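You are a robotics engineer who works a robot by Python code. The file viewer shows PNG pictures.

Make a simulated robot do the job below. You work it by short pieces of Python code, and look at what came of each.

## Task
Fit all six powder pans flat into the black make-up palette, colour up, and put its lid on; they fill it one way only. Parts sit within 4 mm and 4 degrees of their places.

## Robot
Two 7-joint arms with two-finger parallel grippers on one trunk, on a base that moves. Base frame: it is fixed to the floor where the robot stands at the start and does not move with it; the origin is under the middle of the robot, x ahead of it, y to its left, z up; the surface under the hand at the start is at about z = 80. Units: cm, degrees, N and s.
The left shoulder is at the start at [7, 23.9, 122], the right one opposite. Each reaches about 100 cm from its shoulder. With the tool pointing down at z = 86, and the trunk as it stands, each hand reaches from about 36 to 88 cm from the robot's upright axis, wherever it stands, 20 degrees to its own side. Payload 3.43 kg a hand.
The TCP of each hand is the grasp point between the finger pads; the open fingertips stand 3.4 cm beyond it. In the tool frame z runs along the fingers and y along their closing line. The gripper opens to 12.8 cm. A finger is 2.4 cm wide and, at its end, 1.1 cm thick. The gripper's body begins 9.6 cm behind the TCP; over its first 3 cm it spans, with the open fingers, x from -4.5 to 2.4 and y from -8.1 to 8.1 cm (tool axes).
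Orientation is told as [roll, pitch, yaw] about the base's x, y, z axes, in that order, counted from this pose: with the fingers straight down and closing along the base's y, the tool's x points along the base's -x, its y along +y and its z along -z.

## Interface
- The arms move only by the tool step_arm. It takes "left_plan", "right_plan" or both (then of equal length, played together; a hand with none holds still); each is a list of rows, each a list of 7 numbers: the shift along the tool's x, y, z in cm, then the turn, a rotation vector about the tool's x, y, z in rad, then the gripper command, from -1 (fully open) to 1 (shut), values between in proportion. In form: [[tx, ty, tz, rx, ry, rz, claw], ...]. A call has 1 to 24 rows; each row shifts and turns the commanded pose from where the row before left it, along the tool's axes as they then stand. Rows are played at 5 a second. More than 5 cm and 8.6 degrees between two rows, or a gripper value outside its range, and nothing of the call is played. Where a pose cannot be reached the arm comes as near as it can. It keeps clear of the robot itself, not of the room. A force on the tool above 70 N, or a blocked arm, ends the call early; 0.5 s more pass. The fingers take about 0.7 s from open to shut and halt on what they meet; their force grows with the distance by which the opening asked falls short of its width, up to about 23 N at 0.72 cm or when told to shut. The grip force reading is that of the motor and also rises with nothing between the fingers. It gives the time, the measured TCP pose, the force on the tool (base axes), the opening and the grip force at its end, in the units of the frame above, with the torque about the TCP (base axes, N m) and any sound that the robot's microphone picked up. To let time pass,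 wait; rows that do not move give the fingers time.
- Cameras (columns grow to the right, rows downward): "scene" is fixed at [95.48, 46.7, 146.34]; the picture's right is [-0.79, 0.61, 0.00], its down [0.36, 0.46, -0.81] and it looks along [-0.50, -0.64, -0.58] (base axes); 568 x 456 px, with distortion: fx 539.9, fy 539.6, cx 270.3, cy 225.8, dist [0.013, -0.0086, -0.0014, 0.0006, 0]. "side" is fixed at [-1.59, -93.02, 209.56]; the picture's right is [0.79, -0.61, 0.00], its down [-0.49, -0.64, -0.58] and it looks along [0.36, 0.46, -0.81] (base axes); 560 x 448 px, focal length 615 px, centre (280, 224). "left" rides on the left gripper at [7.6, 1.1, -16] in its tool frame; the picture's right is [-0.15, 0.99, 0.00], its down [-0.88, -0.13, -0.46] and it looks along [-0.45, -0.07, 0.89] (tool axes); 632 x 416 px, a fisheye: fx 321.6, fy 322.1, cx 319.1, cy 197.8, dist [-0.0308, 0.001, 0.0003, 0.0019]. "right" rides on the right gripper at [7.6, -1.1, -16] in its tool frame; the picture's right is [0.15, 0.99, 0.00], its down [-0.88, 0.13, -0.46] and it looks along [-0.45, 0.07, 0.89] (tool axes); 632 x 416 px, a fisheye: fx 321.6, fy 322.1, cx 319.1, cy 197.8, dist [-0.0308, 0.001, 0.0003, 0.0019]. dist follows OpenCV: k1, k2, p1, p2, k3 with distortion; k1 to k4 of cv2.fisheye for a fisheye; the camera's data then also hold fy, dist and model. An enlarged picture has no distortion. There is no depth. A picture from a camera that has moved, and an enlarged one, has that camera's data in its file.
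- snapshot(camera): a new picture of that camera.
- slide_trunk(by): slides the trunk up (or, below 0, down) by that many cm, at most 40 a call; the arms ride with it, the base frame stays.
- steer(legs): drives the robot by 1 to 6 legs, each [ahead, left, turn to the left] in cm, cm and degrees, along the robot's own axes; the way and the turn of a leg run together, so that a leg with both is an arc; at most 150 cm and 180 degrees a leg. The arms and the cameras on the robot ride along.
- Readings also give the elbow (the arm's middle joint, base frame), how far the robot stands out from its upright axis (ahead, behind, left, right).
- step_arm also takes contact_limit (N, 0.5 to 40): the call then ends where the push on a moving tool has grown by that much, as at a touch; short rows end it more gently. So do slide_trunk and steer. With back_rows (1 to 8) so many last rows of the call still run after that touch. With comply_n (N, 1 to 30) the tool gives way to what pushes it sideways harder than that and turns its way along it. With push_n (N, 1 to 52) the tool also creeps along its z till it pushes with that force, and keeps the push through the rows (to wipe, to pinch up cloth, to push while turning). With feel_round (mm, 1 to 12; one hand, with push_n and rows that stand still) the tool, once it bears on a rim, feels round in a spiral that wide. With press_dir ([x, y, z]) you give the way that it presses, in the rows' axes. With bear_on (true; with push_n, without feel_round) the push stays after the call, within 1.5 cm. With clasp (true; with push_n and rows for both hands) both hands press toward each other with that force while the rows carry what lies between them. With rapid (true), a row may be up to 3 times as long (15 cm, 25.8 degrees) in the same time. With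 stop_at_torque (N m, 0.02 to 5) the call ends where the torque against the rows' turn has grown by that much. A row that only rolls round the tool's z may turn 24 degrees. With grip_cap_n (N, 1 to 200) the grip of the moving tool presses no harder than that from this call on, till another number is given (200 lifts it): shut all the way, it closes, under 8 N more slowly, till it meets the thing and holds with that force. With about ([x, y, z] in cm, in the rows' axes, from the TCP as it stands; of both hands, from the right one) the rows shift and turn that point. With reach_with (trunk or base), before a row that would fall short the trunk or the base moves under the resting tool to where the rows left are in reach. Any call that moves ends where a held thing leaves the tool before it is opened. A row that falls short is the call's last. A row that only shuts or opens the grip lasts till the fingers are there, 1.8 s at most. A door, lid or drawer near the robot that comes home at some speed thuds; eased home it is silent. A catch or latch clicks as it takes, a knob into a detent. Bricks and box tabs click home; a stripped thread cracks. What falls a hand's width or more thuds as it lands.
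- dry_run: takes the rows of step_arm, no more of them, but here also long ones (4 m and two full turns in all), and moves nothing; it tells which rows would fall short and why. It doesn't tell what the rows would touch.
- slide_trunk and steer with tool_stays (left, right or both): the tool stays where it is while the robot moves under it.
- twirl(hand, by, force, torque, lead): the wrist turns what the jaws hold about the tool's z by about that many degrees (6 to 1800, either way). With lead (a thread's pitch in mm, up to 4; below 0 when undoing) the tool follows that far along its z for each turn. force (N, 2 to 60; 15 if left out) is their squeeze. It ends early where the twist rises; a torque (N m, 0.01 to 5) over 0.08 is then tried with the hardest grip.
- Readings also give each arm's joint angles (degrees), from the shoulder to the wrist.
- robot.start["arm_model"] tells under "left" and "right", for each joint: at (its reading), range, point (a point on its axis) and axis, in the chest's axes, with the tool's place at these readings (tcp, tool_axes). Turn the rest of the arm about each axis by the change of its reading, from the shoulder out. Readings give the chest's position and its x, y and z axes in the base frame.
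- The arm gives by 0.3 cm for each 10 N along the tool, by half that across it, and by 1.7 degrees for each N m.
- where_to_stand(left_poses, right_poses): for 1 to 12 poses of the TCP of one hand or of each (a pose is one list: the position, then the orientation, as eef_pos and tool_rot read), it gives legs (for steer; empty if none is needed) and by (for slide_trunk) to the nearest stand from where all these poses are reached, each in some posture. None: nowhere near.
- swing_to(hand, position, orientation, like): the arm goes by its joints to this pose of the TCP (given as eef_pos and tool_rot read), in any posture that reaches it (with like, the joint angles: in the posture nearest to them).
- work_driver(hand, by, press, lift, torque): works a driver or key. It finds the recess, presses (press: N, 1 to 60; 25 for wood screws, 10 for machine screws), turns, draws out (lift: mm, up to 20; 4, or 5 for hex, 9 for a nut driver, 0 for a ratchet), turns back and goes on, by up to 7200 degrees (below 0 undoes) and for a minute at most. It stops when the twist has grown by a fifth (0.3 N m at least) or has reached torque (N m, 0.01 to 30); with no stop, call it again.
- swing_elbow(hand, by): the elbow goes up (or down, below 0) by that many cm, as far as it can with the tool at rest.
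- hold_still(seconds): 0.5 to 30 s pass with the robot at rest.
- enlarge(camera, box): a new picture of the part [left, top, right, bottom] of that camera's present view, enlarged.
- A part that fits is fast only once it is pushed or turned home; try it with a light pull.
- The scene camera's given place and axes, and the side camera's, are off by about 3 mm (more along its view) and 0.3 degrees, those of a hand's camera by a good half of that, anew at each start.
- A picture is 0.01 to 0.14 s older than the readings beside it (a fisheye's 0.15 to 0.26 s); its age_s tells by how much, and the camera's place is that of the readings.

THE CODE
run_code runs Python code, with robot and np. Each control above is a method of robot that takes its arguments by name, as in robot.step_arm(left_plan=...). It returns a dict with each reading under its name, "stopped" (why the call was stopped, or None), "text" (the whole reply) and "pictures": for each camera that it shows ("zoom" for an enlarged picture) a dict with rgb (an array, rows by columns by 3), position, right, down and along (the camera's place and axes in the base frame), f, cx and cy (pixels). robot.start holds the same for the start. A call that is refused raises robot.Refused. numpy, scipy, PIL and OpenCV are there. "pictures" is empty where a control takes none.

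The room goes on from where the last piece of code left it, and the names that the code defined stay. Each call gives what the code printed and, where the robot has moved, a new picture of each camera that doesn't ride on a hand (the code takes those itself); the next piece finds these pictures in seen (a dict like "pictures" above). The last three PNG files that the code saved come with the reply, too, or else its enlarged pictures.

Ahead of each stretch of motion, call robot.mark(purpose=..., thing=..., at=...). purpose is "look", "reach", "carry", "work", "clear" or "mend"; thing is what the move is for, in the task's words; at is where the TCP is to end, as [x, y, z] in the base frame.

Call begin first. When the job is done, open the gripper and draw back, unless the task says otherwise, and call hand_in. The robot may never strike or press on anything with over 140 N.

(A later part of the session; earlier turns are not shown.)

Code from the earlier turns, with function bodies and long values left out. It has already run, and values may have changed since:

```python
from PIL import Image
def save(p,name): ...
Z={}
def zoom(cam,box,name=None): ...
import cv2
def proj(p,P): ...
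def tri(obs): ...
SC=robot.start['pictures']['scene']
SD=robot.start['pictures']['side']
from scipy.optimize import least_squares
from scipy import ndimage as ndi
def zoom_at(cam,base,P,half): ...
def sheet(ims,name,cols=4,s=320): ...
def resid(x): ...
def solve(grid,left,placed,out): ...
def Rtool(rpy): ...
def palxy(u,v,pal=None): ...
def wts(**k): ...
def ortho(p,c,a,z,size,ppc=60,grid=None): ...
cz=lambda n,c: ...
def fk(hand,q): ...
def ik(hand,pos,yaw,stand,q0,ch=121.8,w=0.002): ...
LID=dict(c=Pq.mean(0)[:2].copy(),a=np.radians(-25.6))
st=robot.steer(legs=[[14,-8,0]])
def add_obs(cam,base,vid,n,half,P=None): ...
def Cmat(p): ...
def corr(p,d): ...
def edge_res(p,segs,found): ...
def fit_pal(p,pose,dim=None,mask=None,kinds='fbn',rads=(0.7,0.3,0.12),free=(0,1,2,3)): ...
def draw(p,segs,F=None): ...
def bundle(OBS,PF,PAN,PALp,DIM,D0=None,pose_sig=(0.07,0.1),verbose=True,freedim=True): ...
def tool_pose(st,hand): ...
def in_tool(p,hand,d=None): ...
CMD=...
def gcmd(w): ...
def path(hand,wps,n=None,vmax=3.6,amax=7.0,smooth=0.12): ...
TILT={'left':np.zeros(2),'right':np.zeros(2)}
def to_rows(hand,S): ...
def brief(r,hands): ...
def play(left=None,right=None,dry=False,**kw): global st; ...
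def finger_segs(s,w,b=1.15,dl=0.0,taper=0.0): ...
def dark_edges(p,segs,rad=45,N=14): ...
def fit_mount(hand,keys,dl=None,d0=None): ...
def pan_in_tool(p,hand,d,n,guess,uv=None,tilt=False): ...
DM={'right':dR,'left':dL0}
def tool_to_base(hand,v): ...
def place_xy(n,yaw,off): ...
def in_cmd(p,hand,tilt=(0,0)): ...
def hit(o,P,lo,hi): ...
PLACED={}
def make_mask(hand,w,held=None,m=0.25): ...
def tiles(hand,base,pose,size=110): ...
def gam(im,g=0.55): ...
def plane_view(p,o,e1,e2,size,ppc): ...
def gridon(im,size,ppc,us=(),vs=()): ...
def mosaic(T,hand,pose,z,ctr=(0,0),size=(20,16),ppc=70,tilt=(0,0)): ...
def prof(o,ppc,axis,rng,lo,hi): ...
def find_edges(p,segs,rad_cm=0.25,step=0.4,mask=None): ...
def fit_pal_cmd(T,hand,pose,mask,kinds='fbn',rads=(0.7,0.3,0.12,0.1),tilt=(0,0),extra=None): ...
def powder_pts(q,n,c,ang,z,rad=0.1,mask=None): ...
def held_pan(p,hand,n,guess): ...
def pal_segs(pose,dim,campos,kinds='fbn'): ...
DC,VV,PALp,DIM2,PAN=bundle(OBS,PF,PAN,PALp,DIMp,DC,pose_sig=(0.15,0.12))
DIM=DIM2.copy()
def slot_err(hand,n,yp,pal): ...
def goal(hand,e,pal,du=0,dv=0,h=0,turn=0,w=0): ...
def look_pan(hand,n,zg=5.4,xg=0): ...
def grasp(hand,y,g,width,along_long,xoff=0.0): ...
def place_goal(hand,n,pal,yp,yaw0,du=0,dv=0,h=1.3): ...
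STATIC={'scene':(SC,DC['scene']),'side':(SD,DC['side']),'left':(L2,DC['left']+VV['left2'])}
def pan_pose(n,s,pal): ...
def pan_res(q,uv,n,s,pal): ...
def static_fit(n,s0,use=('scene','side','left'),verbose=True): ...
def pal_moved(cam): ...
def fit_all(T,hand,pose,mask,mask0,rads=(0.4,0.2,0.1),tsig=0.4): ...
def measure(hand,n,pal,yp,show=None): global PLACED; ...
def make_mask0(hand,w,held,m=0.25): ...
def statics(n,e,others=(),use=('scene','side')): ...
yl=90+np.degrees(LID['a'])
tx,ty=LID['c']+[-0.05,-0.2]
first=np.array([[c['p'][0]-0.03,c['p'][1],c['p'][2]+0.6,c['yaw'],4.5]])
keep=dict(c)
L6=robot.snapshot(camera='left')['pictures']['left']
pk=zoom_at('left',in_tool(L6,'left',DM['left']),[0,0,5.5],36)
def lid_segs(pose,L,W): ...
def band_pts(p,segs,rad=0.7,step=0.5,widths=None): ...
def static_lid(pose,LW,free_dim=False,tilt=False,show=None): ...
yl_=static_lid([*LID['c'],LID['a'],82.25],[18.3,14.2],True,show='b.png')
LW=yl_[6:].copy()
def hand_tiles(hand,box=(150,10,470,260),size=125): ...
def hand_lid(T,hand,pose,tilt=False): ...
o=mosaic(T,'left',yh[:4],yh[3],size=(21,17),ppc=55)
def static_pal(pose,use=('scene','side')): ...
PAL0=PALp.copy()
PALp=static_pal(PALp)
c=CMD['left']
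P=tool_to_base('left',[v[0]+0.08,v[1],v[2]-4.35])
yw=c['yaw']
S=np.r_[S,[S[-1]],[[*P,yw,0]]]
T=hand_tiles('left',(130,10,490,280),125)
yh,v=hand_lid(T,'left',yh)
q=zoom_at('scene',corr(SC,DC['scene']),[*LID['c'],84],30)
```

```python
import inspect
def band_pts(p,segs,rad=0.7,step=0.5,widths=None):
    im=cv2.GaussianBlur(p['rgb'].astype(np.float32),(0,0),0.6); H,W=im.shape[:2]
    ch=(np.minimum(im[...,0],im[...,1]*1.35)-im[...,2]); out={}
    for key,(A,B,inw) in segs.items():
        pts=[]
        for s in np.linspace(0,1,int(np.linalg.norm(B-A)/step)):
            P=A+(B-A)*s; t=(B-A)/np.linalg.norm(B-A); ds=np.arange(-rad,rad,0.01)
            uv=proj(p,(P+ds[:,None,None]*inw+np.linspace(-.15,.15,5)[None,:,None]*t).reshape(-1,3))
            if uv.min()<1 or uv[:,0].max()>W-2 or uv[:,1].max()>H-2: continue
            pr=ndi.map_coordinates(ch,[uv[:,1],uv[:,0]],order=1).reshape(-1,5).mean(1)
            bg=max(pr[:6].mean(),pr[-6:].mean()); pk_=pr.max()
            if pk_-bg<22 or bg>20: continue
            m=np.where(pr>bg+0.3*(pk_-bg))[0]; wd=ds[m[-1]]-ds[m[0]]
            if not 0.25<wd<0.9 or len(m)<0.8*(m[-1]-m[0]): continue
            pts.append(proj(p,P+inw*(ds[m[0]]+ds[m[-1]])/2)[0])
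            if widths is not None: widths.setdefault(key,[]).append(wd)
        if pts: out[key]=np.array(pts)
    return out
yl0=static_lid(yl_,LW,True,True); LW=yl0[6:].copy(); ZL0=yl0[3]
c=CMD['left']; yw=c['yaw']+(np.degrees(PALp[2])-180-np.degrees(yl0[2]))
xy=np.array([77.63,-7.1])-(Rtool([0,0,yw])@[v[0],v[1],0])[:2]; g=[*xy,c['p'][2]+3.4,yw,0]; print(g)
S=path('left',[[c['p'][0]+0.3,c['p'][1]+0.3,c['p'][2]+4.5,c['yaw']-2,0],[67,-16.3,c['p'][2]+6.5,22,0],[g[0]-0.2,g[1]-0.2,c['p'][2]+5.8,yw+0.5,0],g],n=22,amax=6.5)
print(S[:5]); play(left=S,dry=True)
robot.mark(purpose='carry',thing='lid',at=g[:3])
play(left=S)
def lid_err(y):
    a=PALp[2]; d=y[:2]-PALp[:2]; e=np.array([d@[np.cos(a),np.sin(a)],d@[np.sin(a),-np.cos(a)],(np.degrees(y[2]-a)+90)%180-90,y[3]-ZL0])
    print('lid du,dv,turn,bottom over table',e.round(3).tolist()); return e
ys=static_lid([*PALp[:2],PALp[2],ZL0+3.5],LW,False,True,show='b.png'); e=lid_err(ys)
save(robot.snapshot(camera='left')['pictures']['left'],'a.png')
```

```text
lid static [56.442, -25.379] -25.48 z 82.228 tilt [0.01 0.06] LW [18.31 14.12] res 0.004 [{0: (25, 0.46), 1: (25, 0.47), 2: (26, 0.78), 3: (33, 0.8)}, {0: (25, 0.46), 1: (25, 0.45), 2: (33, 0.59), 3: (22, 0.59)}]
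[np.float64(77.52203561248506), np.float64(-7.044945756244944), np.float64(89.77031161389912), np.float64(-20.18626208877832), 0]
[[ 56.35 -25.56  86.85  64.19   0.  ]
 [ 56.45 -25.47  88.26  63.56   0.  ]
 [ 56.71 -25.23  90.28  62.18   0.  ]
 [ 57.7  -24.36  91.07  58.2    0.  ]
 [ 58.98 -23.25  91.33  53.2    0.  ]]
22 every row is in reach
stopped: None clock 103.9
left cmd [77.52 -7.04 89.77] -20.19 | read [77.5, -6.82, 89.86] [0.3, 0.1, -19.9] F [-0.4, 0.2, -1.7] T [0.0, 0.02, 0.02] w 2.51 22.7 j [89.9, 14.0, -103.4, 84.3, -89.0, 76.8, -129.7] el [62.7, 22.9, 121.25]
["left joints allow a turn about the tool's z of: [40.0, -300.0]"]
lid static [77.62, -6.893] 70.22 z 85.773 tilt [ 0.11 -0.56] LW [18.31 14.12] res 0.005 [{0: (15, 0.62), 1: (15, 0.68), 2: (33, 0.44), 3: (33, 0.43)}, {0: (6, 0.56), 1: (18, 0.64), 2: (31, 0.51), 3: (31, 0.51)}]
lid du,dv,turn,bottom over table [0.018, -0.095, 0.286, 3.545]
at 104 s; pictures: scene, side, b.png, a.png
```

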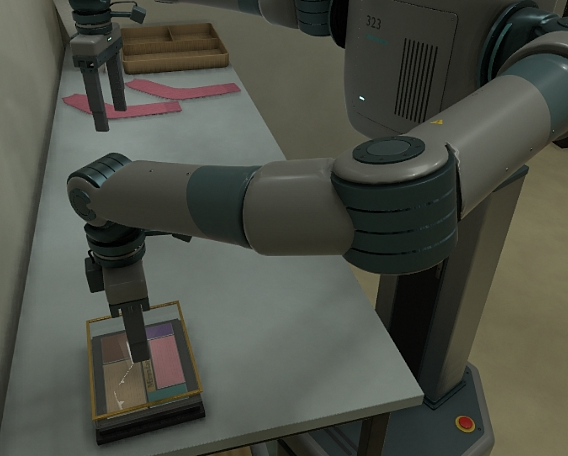

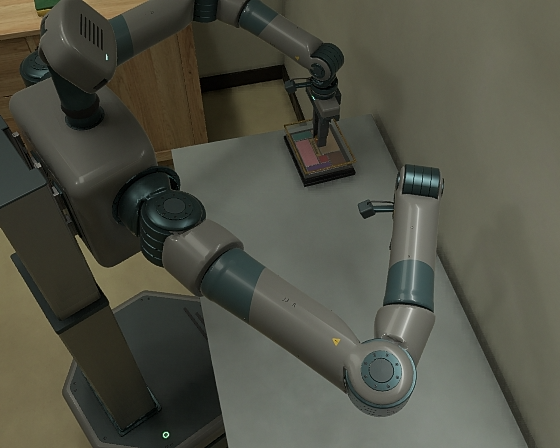

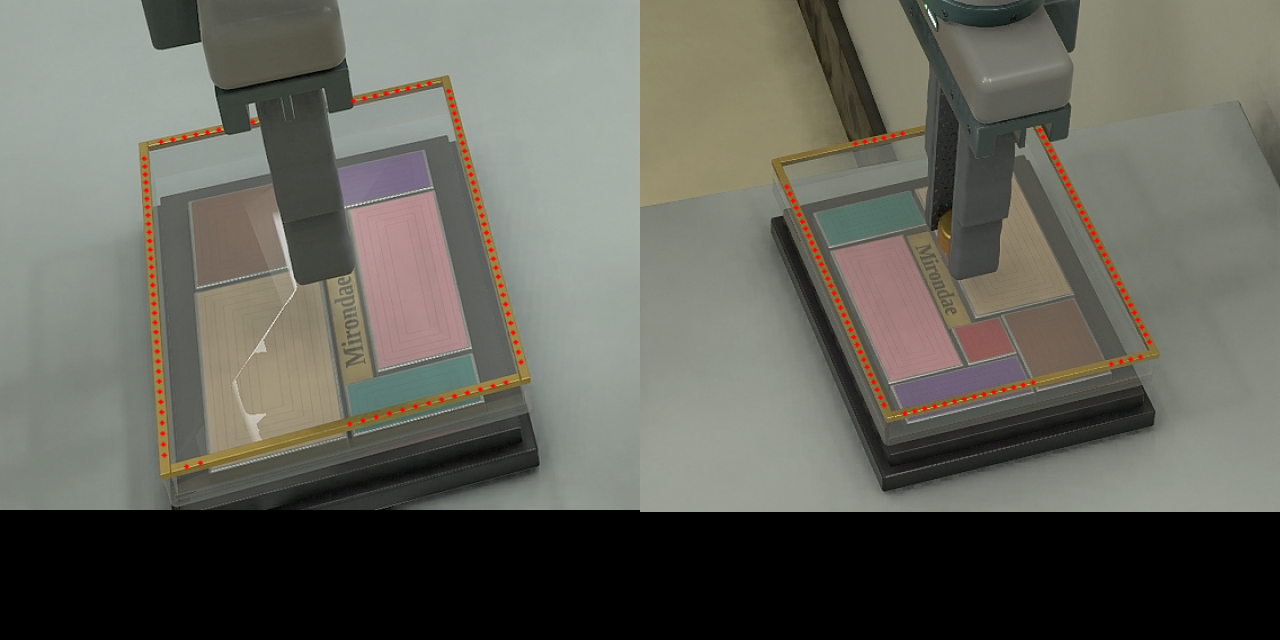

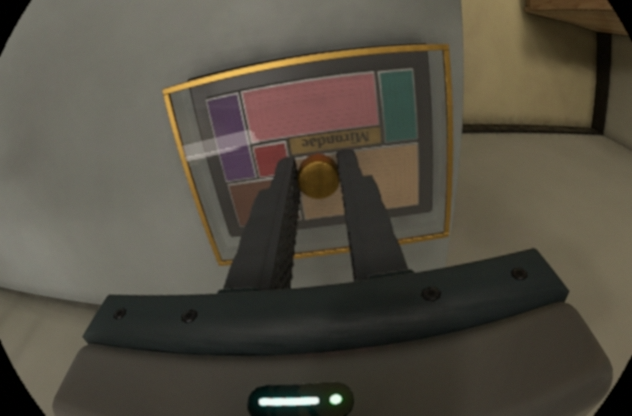

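```python
TILT['left']=np.array([0,-0.45])
e2=e+[0,-0.02+0.05,0,0]
rows=[goal('left',e2,PALp,0,0,3.05,0.12),goal('left',e2,PALp,0,0,2.65,0.08)]
robot.mark(purpose='carry',thing='lid',at=rows[-1][:3])
play(left=np.array(rows),contact_limit=4)
ys=static_lid([*PALp[:2],PALp[2],ZL0+2.6],LW,False,True,show='b.png'); e=lid_err(ys)
a=zoom_at('scene',corr(SC,DC['scene']),[*palxy(9.1,-7,dict(c=PALp[:2],a=PALp[2])),82.8],20); b_=zoom_at('side',corr(SD,DC['side']),[*palxy(-9.1,-7,dict(c=PALp[:2],a=PALp[2])),82.8],16)
base=robot.snapshot(camera='left')['pictures']['left']; qq=in_tool(base,'left',DM['left'])
c_=zoom_at('left',qq,[7,-8.8,5.5],35); d_=zoom_at('left',qq,[7,8.8,5.5],35)
sheet([gam(q['rgb'],0.6) for q in(a,b_,c_,d_)],'a.png',2,568)
```

```text
stopped: None clock 104.8
left cmd [77.58 -7.08 88.88] -20.39 | read [77.64, -6.85, 89.06] [0.2, -0.2, -20.4] F [-0.5, 0.1, -1.8] T [0.01, 0.0, -0.01] w 2.51 23.2 j [89.2, 14.0, -103.7, 84.1, -89.8, 75.9, -130.2] el [63.01, 22.82, 121.14]
["left joints allow a turn about the tool's z of: [40.0, -300.0]"]
lid static [77.742, -6.924] 69.74 z 84.837 tilt [-0.03 -0.05] LW [18.31 14.12] res 0.006 [{0: (17, 0.63), 1: (15, 0.66), 2: (33, 0.44), 3: (33, 0.43)}, {0: (6, 0.54), 1: (19, 0.66), 2: (30, 0.49), 3: (33, 0.51)}]
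lid du,dv,turn,bottom over table [0.031, 0.031, -0.198, 2.609]
at 105 s; pictures: scene, side, b.png, a.png
```

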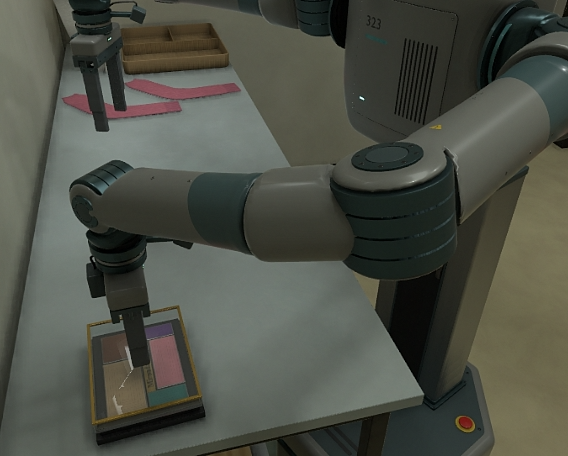

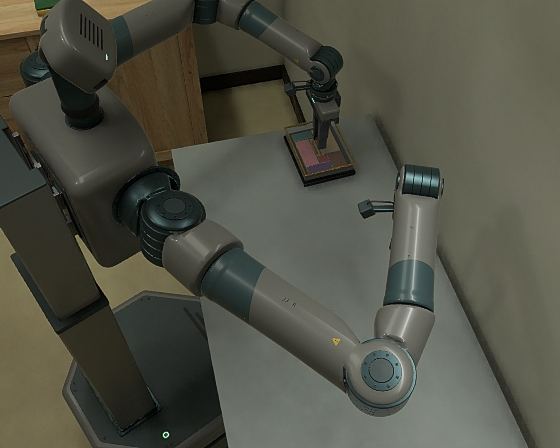

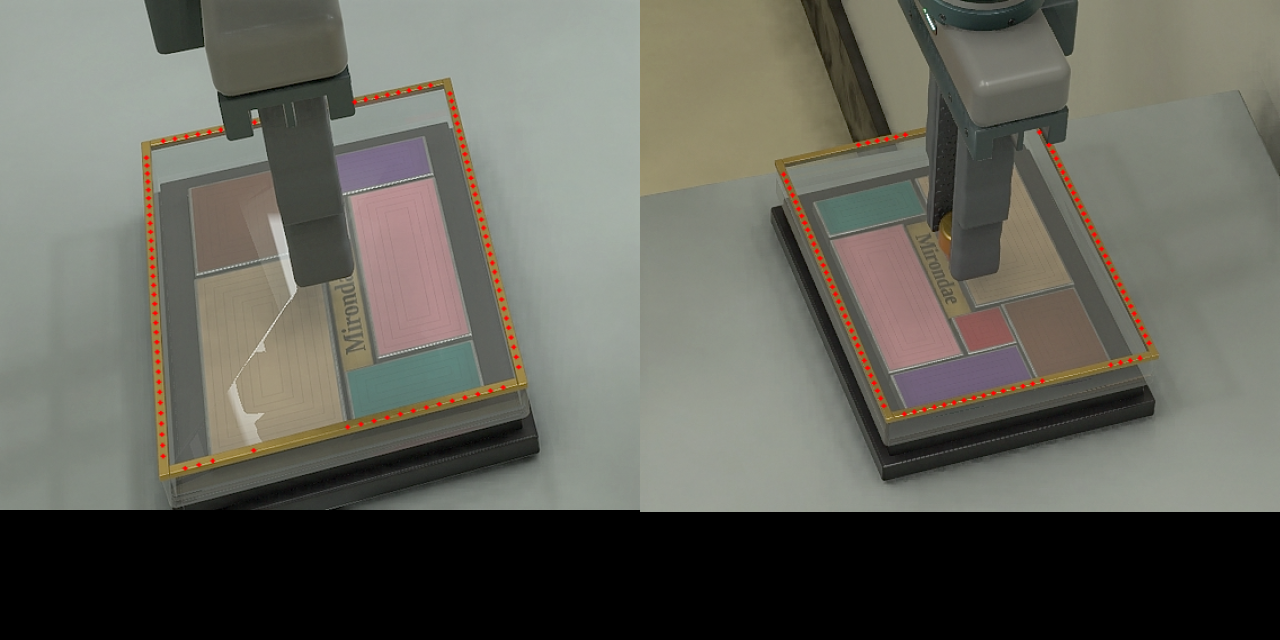

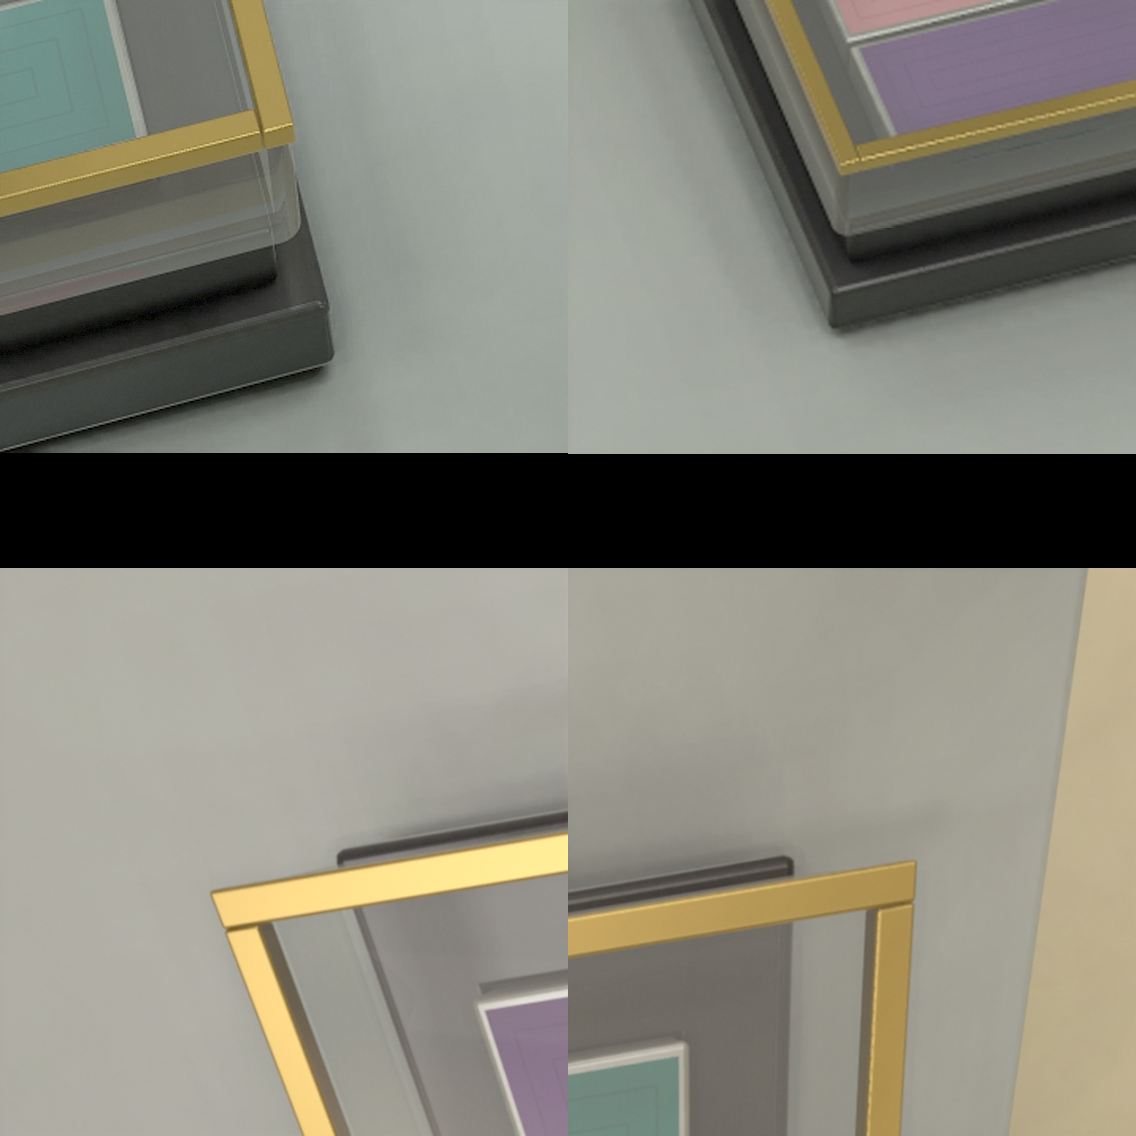

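```python
e2=e*[1,1,0,1]
rows=[goal('left',e2,PALp,0.01,0.01,h) for h in(2.3,2.0,1.7,1.45,1.2,1.05)]
robot.mark(purpose='carry',thing='lid',at=rows[-1][:3])
play(left=np.array(rows),contact_limit=4)
ys=static_lid([*PALp[:2],PALp[2],ZL0+(st['left_eef_pos'][2]-86.42)],LW,False,True,show='b.png'); e=lid_err(ys)
def corners():
    pl=dict(c=PALp[:2],a=PALp[2])
    a=zoom_at('scene',corr(SC,DC['scene']),[*palxy(9.1,-7,pl),82.2],20); a2=zoom_at('scene',corr(SC,DC['scene']),[*palxy(9.1,7,pl),82.2],20)
    b_=zoom_at('side',corr(SD,DC['side']),[*palxy(-9.1,-7,pl),82.2],16); b2=zoom_at('side',corr(SD,DC['side']),[*palxy(-9.1,7,pl),82.2],16)
    sheet([gam(q['rgb'],0.6) for q in(a2,a,b_,b2)],'a.png',2,568)
corners()
```

```text
stopped: stopped in row 6 (left hand): the force on the tool changed by as much as was asked; the commanded pose now lies on the row's line, as far along as the tool got clock 106.7
left cmd [77.55 -7.1  87.32] -20.39 | read [77.5, -6.8, 87.69] [0.2, -0.1, -20.4] F [-0.4, -0.7, -2.1] T [0.03, 0.01, -0.01] w 2.51 22.7 j [88.2, 13.8, -104.0, 83.7, -90.6, 75.2, -130.2] el [62.95, 22.62, 119.79]
["left joints allow a turn about the tool's z of: [40.0, -300.0]", "stopped in row 6 (left hand): the force on the tool changed by as much as was asked; the commanded pose now lies on the row's line, as far along as the tool got"]
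lid static [77.712, -6.94] 69.78 z 83.63 tilt [-0.08 -0.04] LW [18.31 14.12] res 0.009 [{0: (25, 0.65), 1: (15, 0.56), 2: (33, 0.44), 3: (33, 0.43)}, {0: (9, 0.47), 1: (25, 0.68), 2: (28, 0.47), 3: (33, 0.49)}]
lid du,dv,turn,bottom over table [0.006, 0.008, -0.154, 1.403]
at 107 s; pictures: scene, side, b.png, a.png
```

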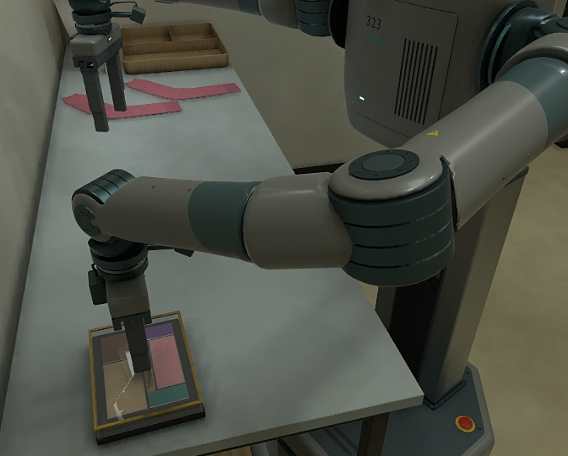

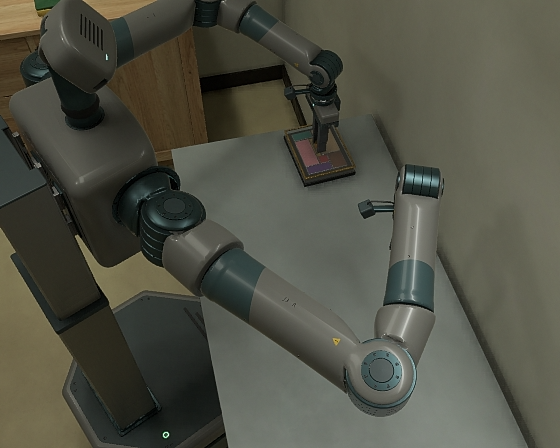

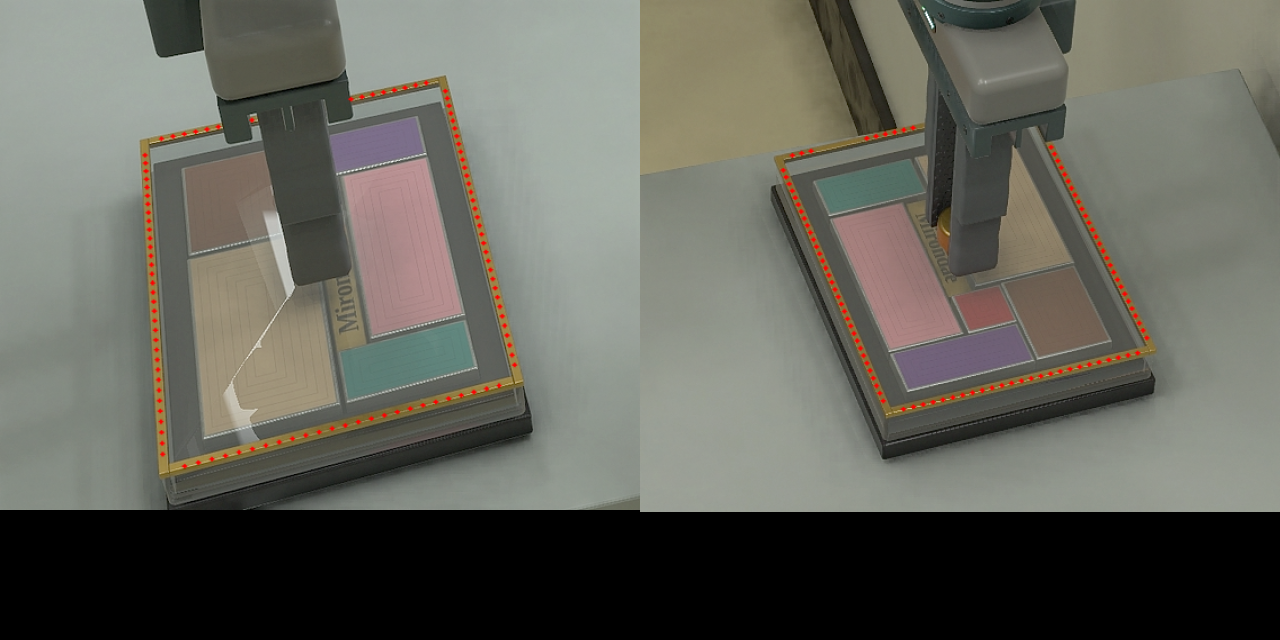

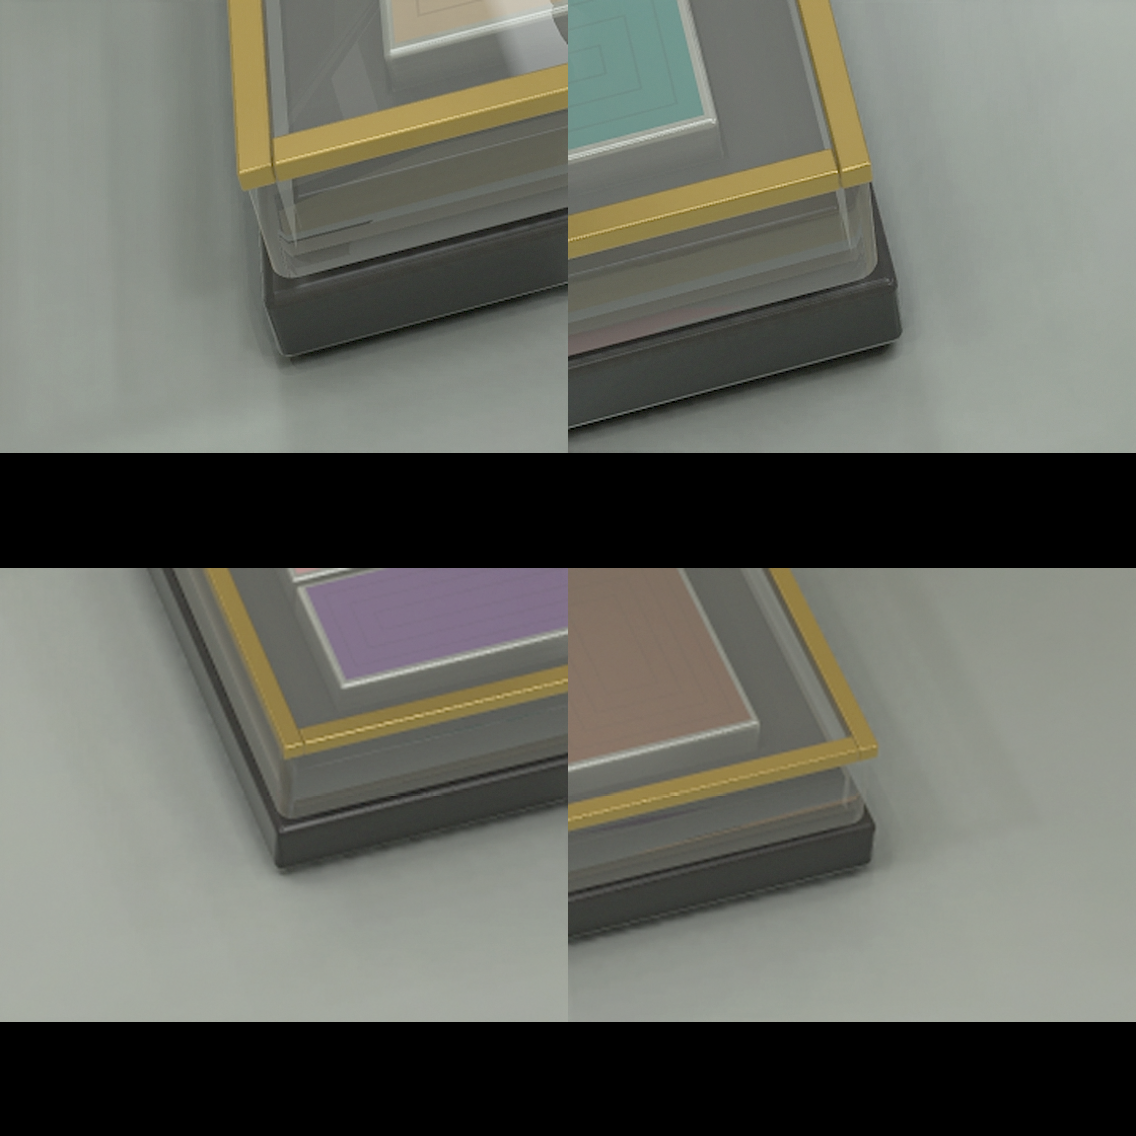

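```python
robot.mark(purpose='work',thing='lid',at=[77.5,-6.8,87.5])
st=robot.step_arm(left_plan=[[0,0,0,0,0,0,1]]*5,push_n=12)
print(st['text'])
ys=static_lid(ys,LW,False,True); e=lid_err(ys); corners()
```

```text
clock: 107.8
left_eef_pos: [77.5, -6.77, 87.68]
left_tool_rot: [0.2, -0.5, -20.5]
left_wrist_force: [-0.7, 0.3, 10.1]
left_mean force: [-0.22, 0.55, 9.34]
left_ft_torque: [0.0, -0.02, 0.0]
left_grip_width: 2.51
left_finger_force: 23.7
left_joint angles: [88.1, 13.9, -104.0, 83.5, -90.8, 75.1, -130.3]
left_elbow: [62.74, 23.2, 119.95]
right_eef_pos: [58.02, -53.93, 103.58]
right_tool_rot: [0.0, 0.3, -45.2]
right_wrist_force: [0.2, 0.2, -0.4]
right_mean force: [0.12, -0.08, 0.03]
right_ft_torque: [0.02, 0.01, 0.0]
right_grip_width: 8.97
right_finger_force: 0.1
right_joint angles: [76.9, 79.5, -66.3, 122.2, -85.9, 100.4, -92.2]
right_elbow: [31.28, -73.66, 121.21]
left joints allow a turn about the tool's z of: [40.0, -300.0]
trunk travel left (down, up): [-70.3, 23.7]
robot x, y, heading: [13.52, -8.3, -0.0]
stands out: [68.9, 29.9, 38.6, 73.4]
chest position: [13.81, -8.42, 122.21]
chest axes: [[1.0, 0.0001, -0.0026], [-0.0001, 1.0, 0.0017], [0.0026, -0.0017, 1.0]]
lid static [77.711, -6.918] 69.78 z 83.625 tilt [-0.12 -0.04] LW [18.31 14.12] res 0.008 [{0: (25, 0.65), 1: (14, 0.56), 2: (33, 0.44), 3: (33, 0.43)}, {0: (7, 0.49), 1: (25, 0.68), 2: (28, 0.47), 3: (33, 0.49)}]
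lid du,dv,turn,bottom over table [0.026, -0.0, -0.152, 1.398]
at 108 s; pictures: scene, side, a.png
```

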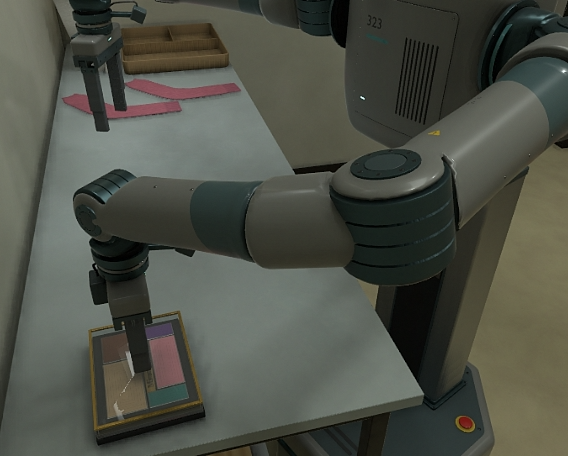

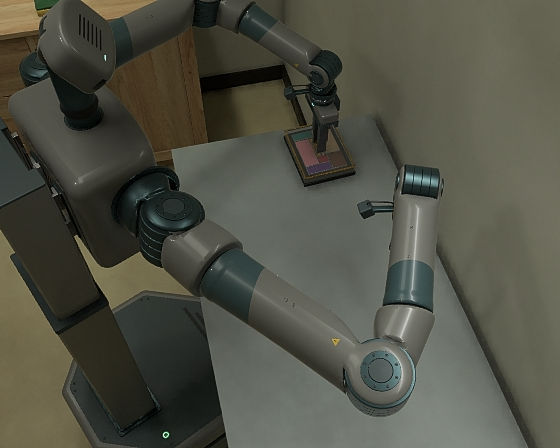

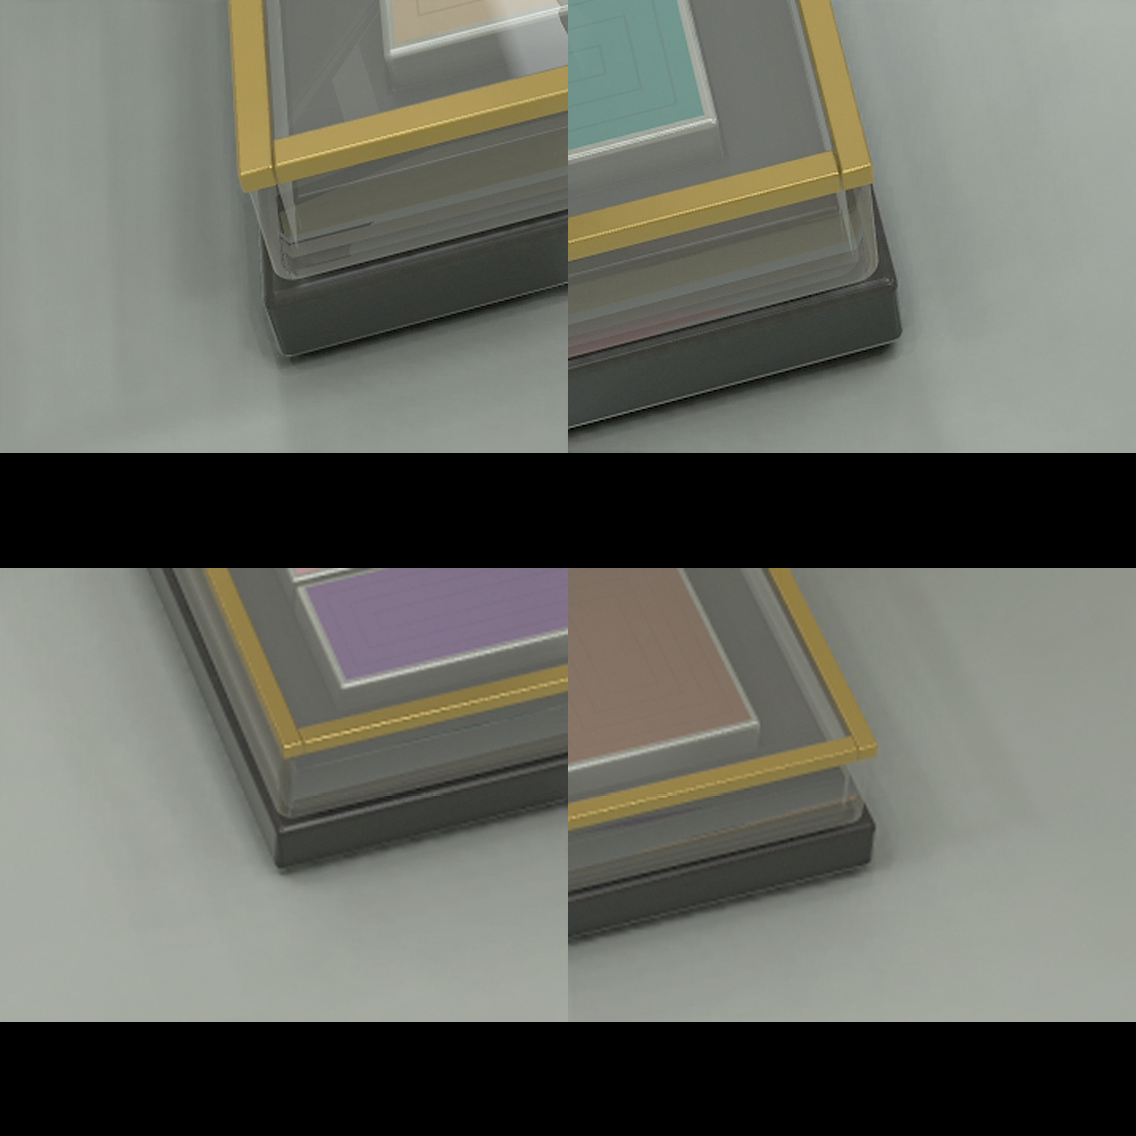

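```python
a=PALp[2]; eu=np.array([np.cos(a),np.sin(a),0]); ev=np.array([np.sin(a),-np.cos(a),0]); ez=np.array([0,0,1.]); C=np.array([*PALp[:2],PALp[3]])
ims=[]
def faceview(q,n,t,dist,off,label):
    o=plane_view(q,C+n*dist+t*off+ez*1.6,t,-ez,(4,4.4),120); g=o.astype(float).mean(2)[:,140:340].mean(1); z=1.6-(np.arange(len(g))-len(g)/2+.5)/120
    m=(z>-0.3)&(z<1.9); print(label,' '.join(f'{a_:.2f}:{b_:.0f}' for a_,b_ in list(zip(z[m],g[m]))[::4]),'\n')
    ims.append(gridon(gam(o,0.6),(4,4.4),120,vs=(1.6,0.4,0.2,-0.7)))
q=corr(zoom_at('scene',corr(SC,DC['scene']),C+eu*9.45-ev*5.8+ez*1.6,24),DC['scene']); faceview(q,eu,-ev,9.45,5.8,'scene +u')
q=corr(zoom_at('side',corr(SD,DC['side']),C-eu*9.45-ev*5.8+ez*1.6,16),DC['side']); faceview(q,-eu,ev,9.45,-5.8,'side -u')
Ck=C.copy(); C=np.array([*PAL0[:2],PAL0[3]]); faceview(corr(Z['Spal_c'],DC['scene']),eu,-ev,9.45,5.8,'scene +u bare'); C=Ck
Image.fromarray(np.hstack(ims)).save('a.png')
```

```text
scene +u 1.90:37 1.86:39 1.83:40 1.80:42 1.76:43 1.73:36 1.70:36 1.66:38 1.63:39 1.60:42 1.56:45 1.53:12 1.50:11 1.46:23 1.43:23 1.40:21 1.36:23 1.33:18 1.30:16 1.26:16 1.23:18 1.20:18 1.16:17 1.13:18 1.10:17 1.06:17 1.03:17 1.00:17 0.96:17 0.93:17 0.90:17 0.86:17 0.83:17 0.80:17 0.76:17 0.73:17 0.70:17 0.66:17 0.63:17 0.60:17 0.56:16 0.53:16 0.50:16 0.46:16 0.43:16 0.40:16 0.36:16 0.33:16 0.30:16 0.26:12 0.23:21 0.20:36 0.16:5 0.13:4 0.10:6 0.06:9 0.03:12 -0.00:15 -0.04:20 -0.07:28 -0.10:32 -0.14:35 -0.17:38 -0.20:41 -0.24:46 -0.27:50 

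side -u 1.90:33 1.86:31 1.83:29 1.80:27 1.76:28 1.73:30 1.70:28 1.66:21 1.63:12 1.60:8 1.56:8 1.53:9 1.50:13 1.46:22 1.43:35 1.40:45 1.36:46 1.33:37 1.30:25 1.26:17 1.23:15 1.20:16 1.16:17 1.13:18 1.10:18 1.06:18 1.03:18 1.00:18 0.96:18 0.93:18 0.90:18 0.86:18 0.83:18 0.80:18 0.76:18 0.73:18 0.70:18 0.66:18 0.63:18 0.60:18 0.56:18 0.53:18 0.50:17 0.46:17 0.43:16 0.40:16 0.36:15 0.33:14 0.30:14 0.26:15 0.23:17 0.20:19 0.16:19 0.13:19 0.10:20 0.06:22 0.03:26 -0.00:31 -0.04:36 -0.07:42 -0.10:46 -0.14:49 -0.17:52 -0.20:55 -0.24:57 -0.27:59 

scene +u bare 1.90:10 1.86:11 1.83:12 1.80:13 1.76:14 1.73:15 1.70:16 1.66:17 1.63:18 1.60:19 1.56:20 1.53:20 1.50:24 1.46:38 1.43:42 1.40:35 1.36:35 1.33:28 1.30:18 1.26:19 1.23:21 1.20:21 1.16:20 1.13:20 1.10:21 1.06:21 1.03:21 1.00:21 0.96:21 0.93:21 0.90:21 0.86:21 0.83:21 0.80:21 0.76:21 0.73:21 0.70:21 0.66:21 0.63:21 0.60:21 0.56:20 0.53:20 0.50:20 0.46:20 0.43:20 0.40:20 0.36:19 0.33:19 0.30:18 0.26:15 0.23:17 0.20:40 0.16:18 0.13:2 0.10:10 0.06:13 0.03:17 -0.00:24 -0.04:29 -0.07:34 -0.10:38 -0.14:43 -0.17:47 -0.20:50 -0.24:53 -0.27:55
at 108 s; pictures: a.png
```

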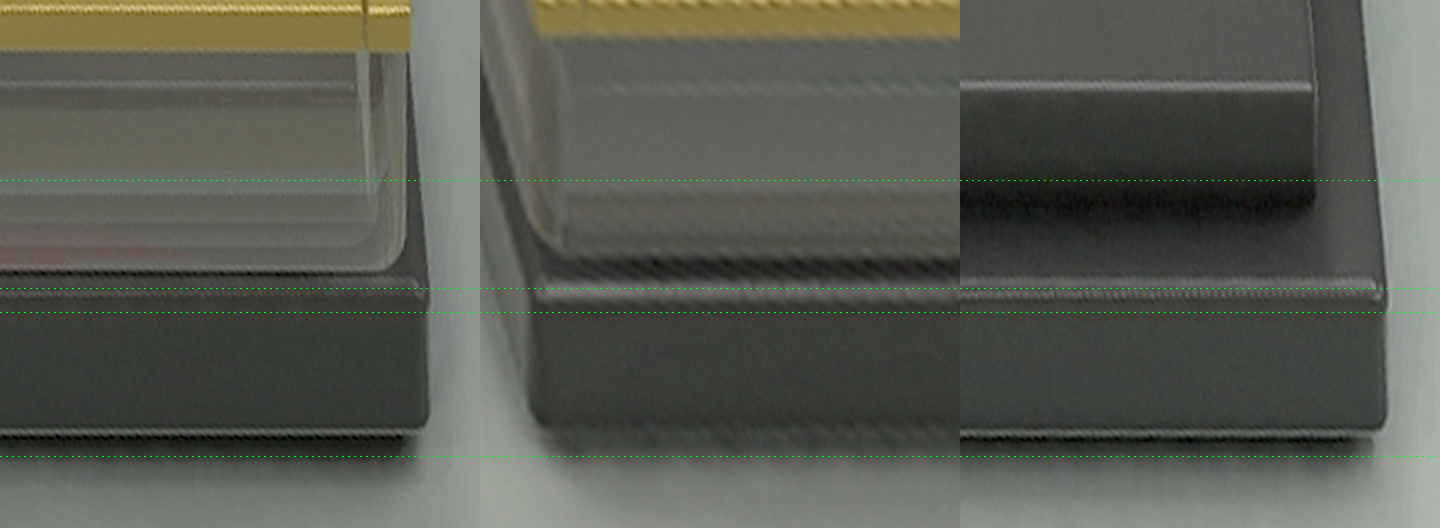

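```python
c=CMD['left']; c['p'][2]=87.5; p0=c['p'].copy()
first=np.array([[*p0,c['yaw'],3.8],[*p0,c['yaw'],4.6],[p0[0],p0[1],p0[2]+0.9,c['yaw'],5.4]])
keep=dict(c); CMD['left']=dict(c,p=first[-1,:3].copy(),w=5.4)
S=path('left',[[p0[0]-0.4,p0[1]+0.3,94,c['yaw'],8],[60,12,104,-5,12.8]],n=13); CMD['left']=keep
S=np.r_[first,S]
robot.mark(purpose='clear',thing='lid',at=[60,12,104])
play(left=S)
ys=static_lid(ys,LW,False,True); PALp=static_pal(PALp); e=lid_err(ys)
a=zoom_at('scene',corr(SC,DC['scene']),[*PALp[:2],82.5],76); b_=zoom_at('side',corr(SD,DC['side']),[*PALp[:2],82.5],44)
sheet([gam(a['rgb'],0.75),gam(b_['rgb'],0.75)],'a.png',2,700)
```

```text
stopped: None clock 111.9
left cmd [ 60.  12. 104.] -5.0 | read [60.0, 12.27, 103.8] [0.1, -0.6, -5.0] F [-0.5, -0.3, -1.1] T [0.0, 0.01, 0.01] w 12.69 0.0 j [105.6, 47.3, -99.7, 129.6, -81.5, 84.8, -104.0] el [50.87, 44.9, 130.09]
["left joints allow a turn about the tool's z of: [60.0, -280.0]"]
lid static [77.709, -6.92] 69.77 z 83.634 tilt [-0.12 -0.08] LW [18.31 14.12] res 0.008 [{0: (25, 0.63), 1: (25, 0.57), 2: (33, 0.44), 3: (33, 0.43)}, {0: (8, 0.49), 1: (25, 0.68), 2: (33, 0.48), 3: (33, 0.49)}]
palette [77.685, -6.93] 69.83 shift u,v -0.025 0.114 0.011
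lid du,dv,turn,bottom over table [0.018, 0.019, -0.055, 1.406]
at 112 s; pictures: scene, side, a.png
```

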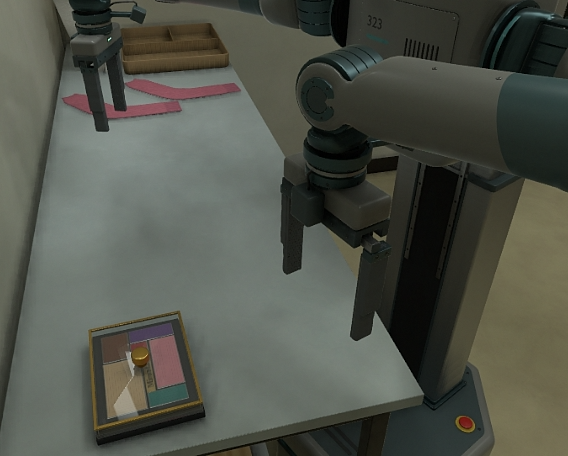

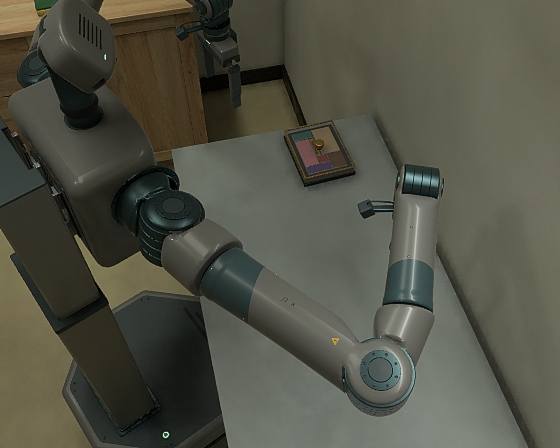

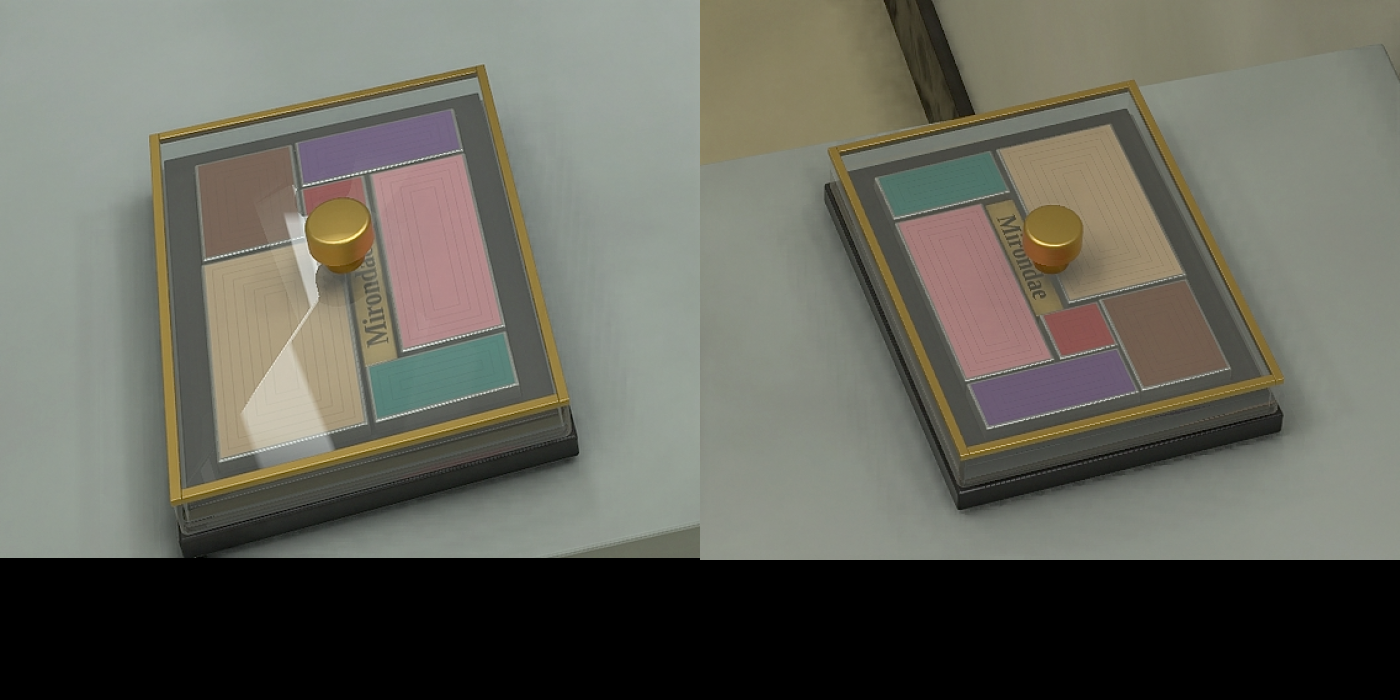

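```python
for n in PLACED: static_fit(n,PLACED[n],('scene','side'))
save(robot.snapshot(camera='scene')['pictures']['scene'],'a.png')
```

```text
static purple du,dv,turn,h [-0.035, 0.022, 0.087, 0.031] {'scene': (56, 0.005), 'side': (56, 0.003)}
static teal du,dv,turn,h [0.015, -0.021, 0.332, 0.027] {'scene': (46, 0.003), 'side': (46, 0.003)}
static beige du,dv,turn,h [0.058, 0.078, 0.155, 0.035] {'scene': (82, 0.005), 'side': (79, 0.006)}
static brown du,dv,turn,h [0.035, 0.017, 0.045, 0.022] {'scene': (52, 0.008), 'side': (54, 0.006)}
static red du,dv,turn,h [-0.065, 0.079, 0.063, 0.02] {'scene': (21, 0.011), 'side': (28, 0.005)}
static pink du,dv,turn,h [-0.056, -0.019, 0.139, 0.038] {'scene': (82, 0.004), 'side': (82, 0.006)}
at 112 s; pictures: a.png
```

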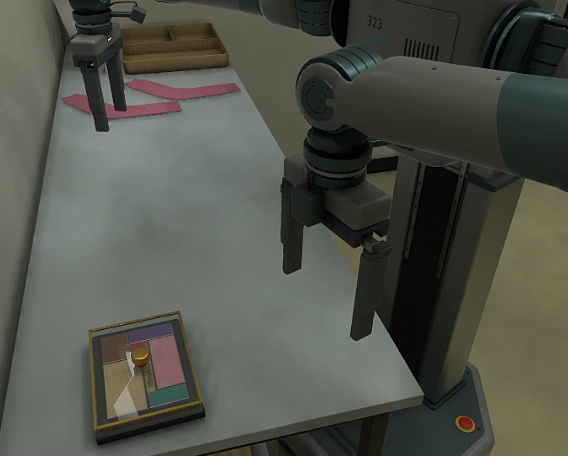

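Request:
hand_in()

```text
Handed in.
```

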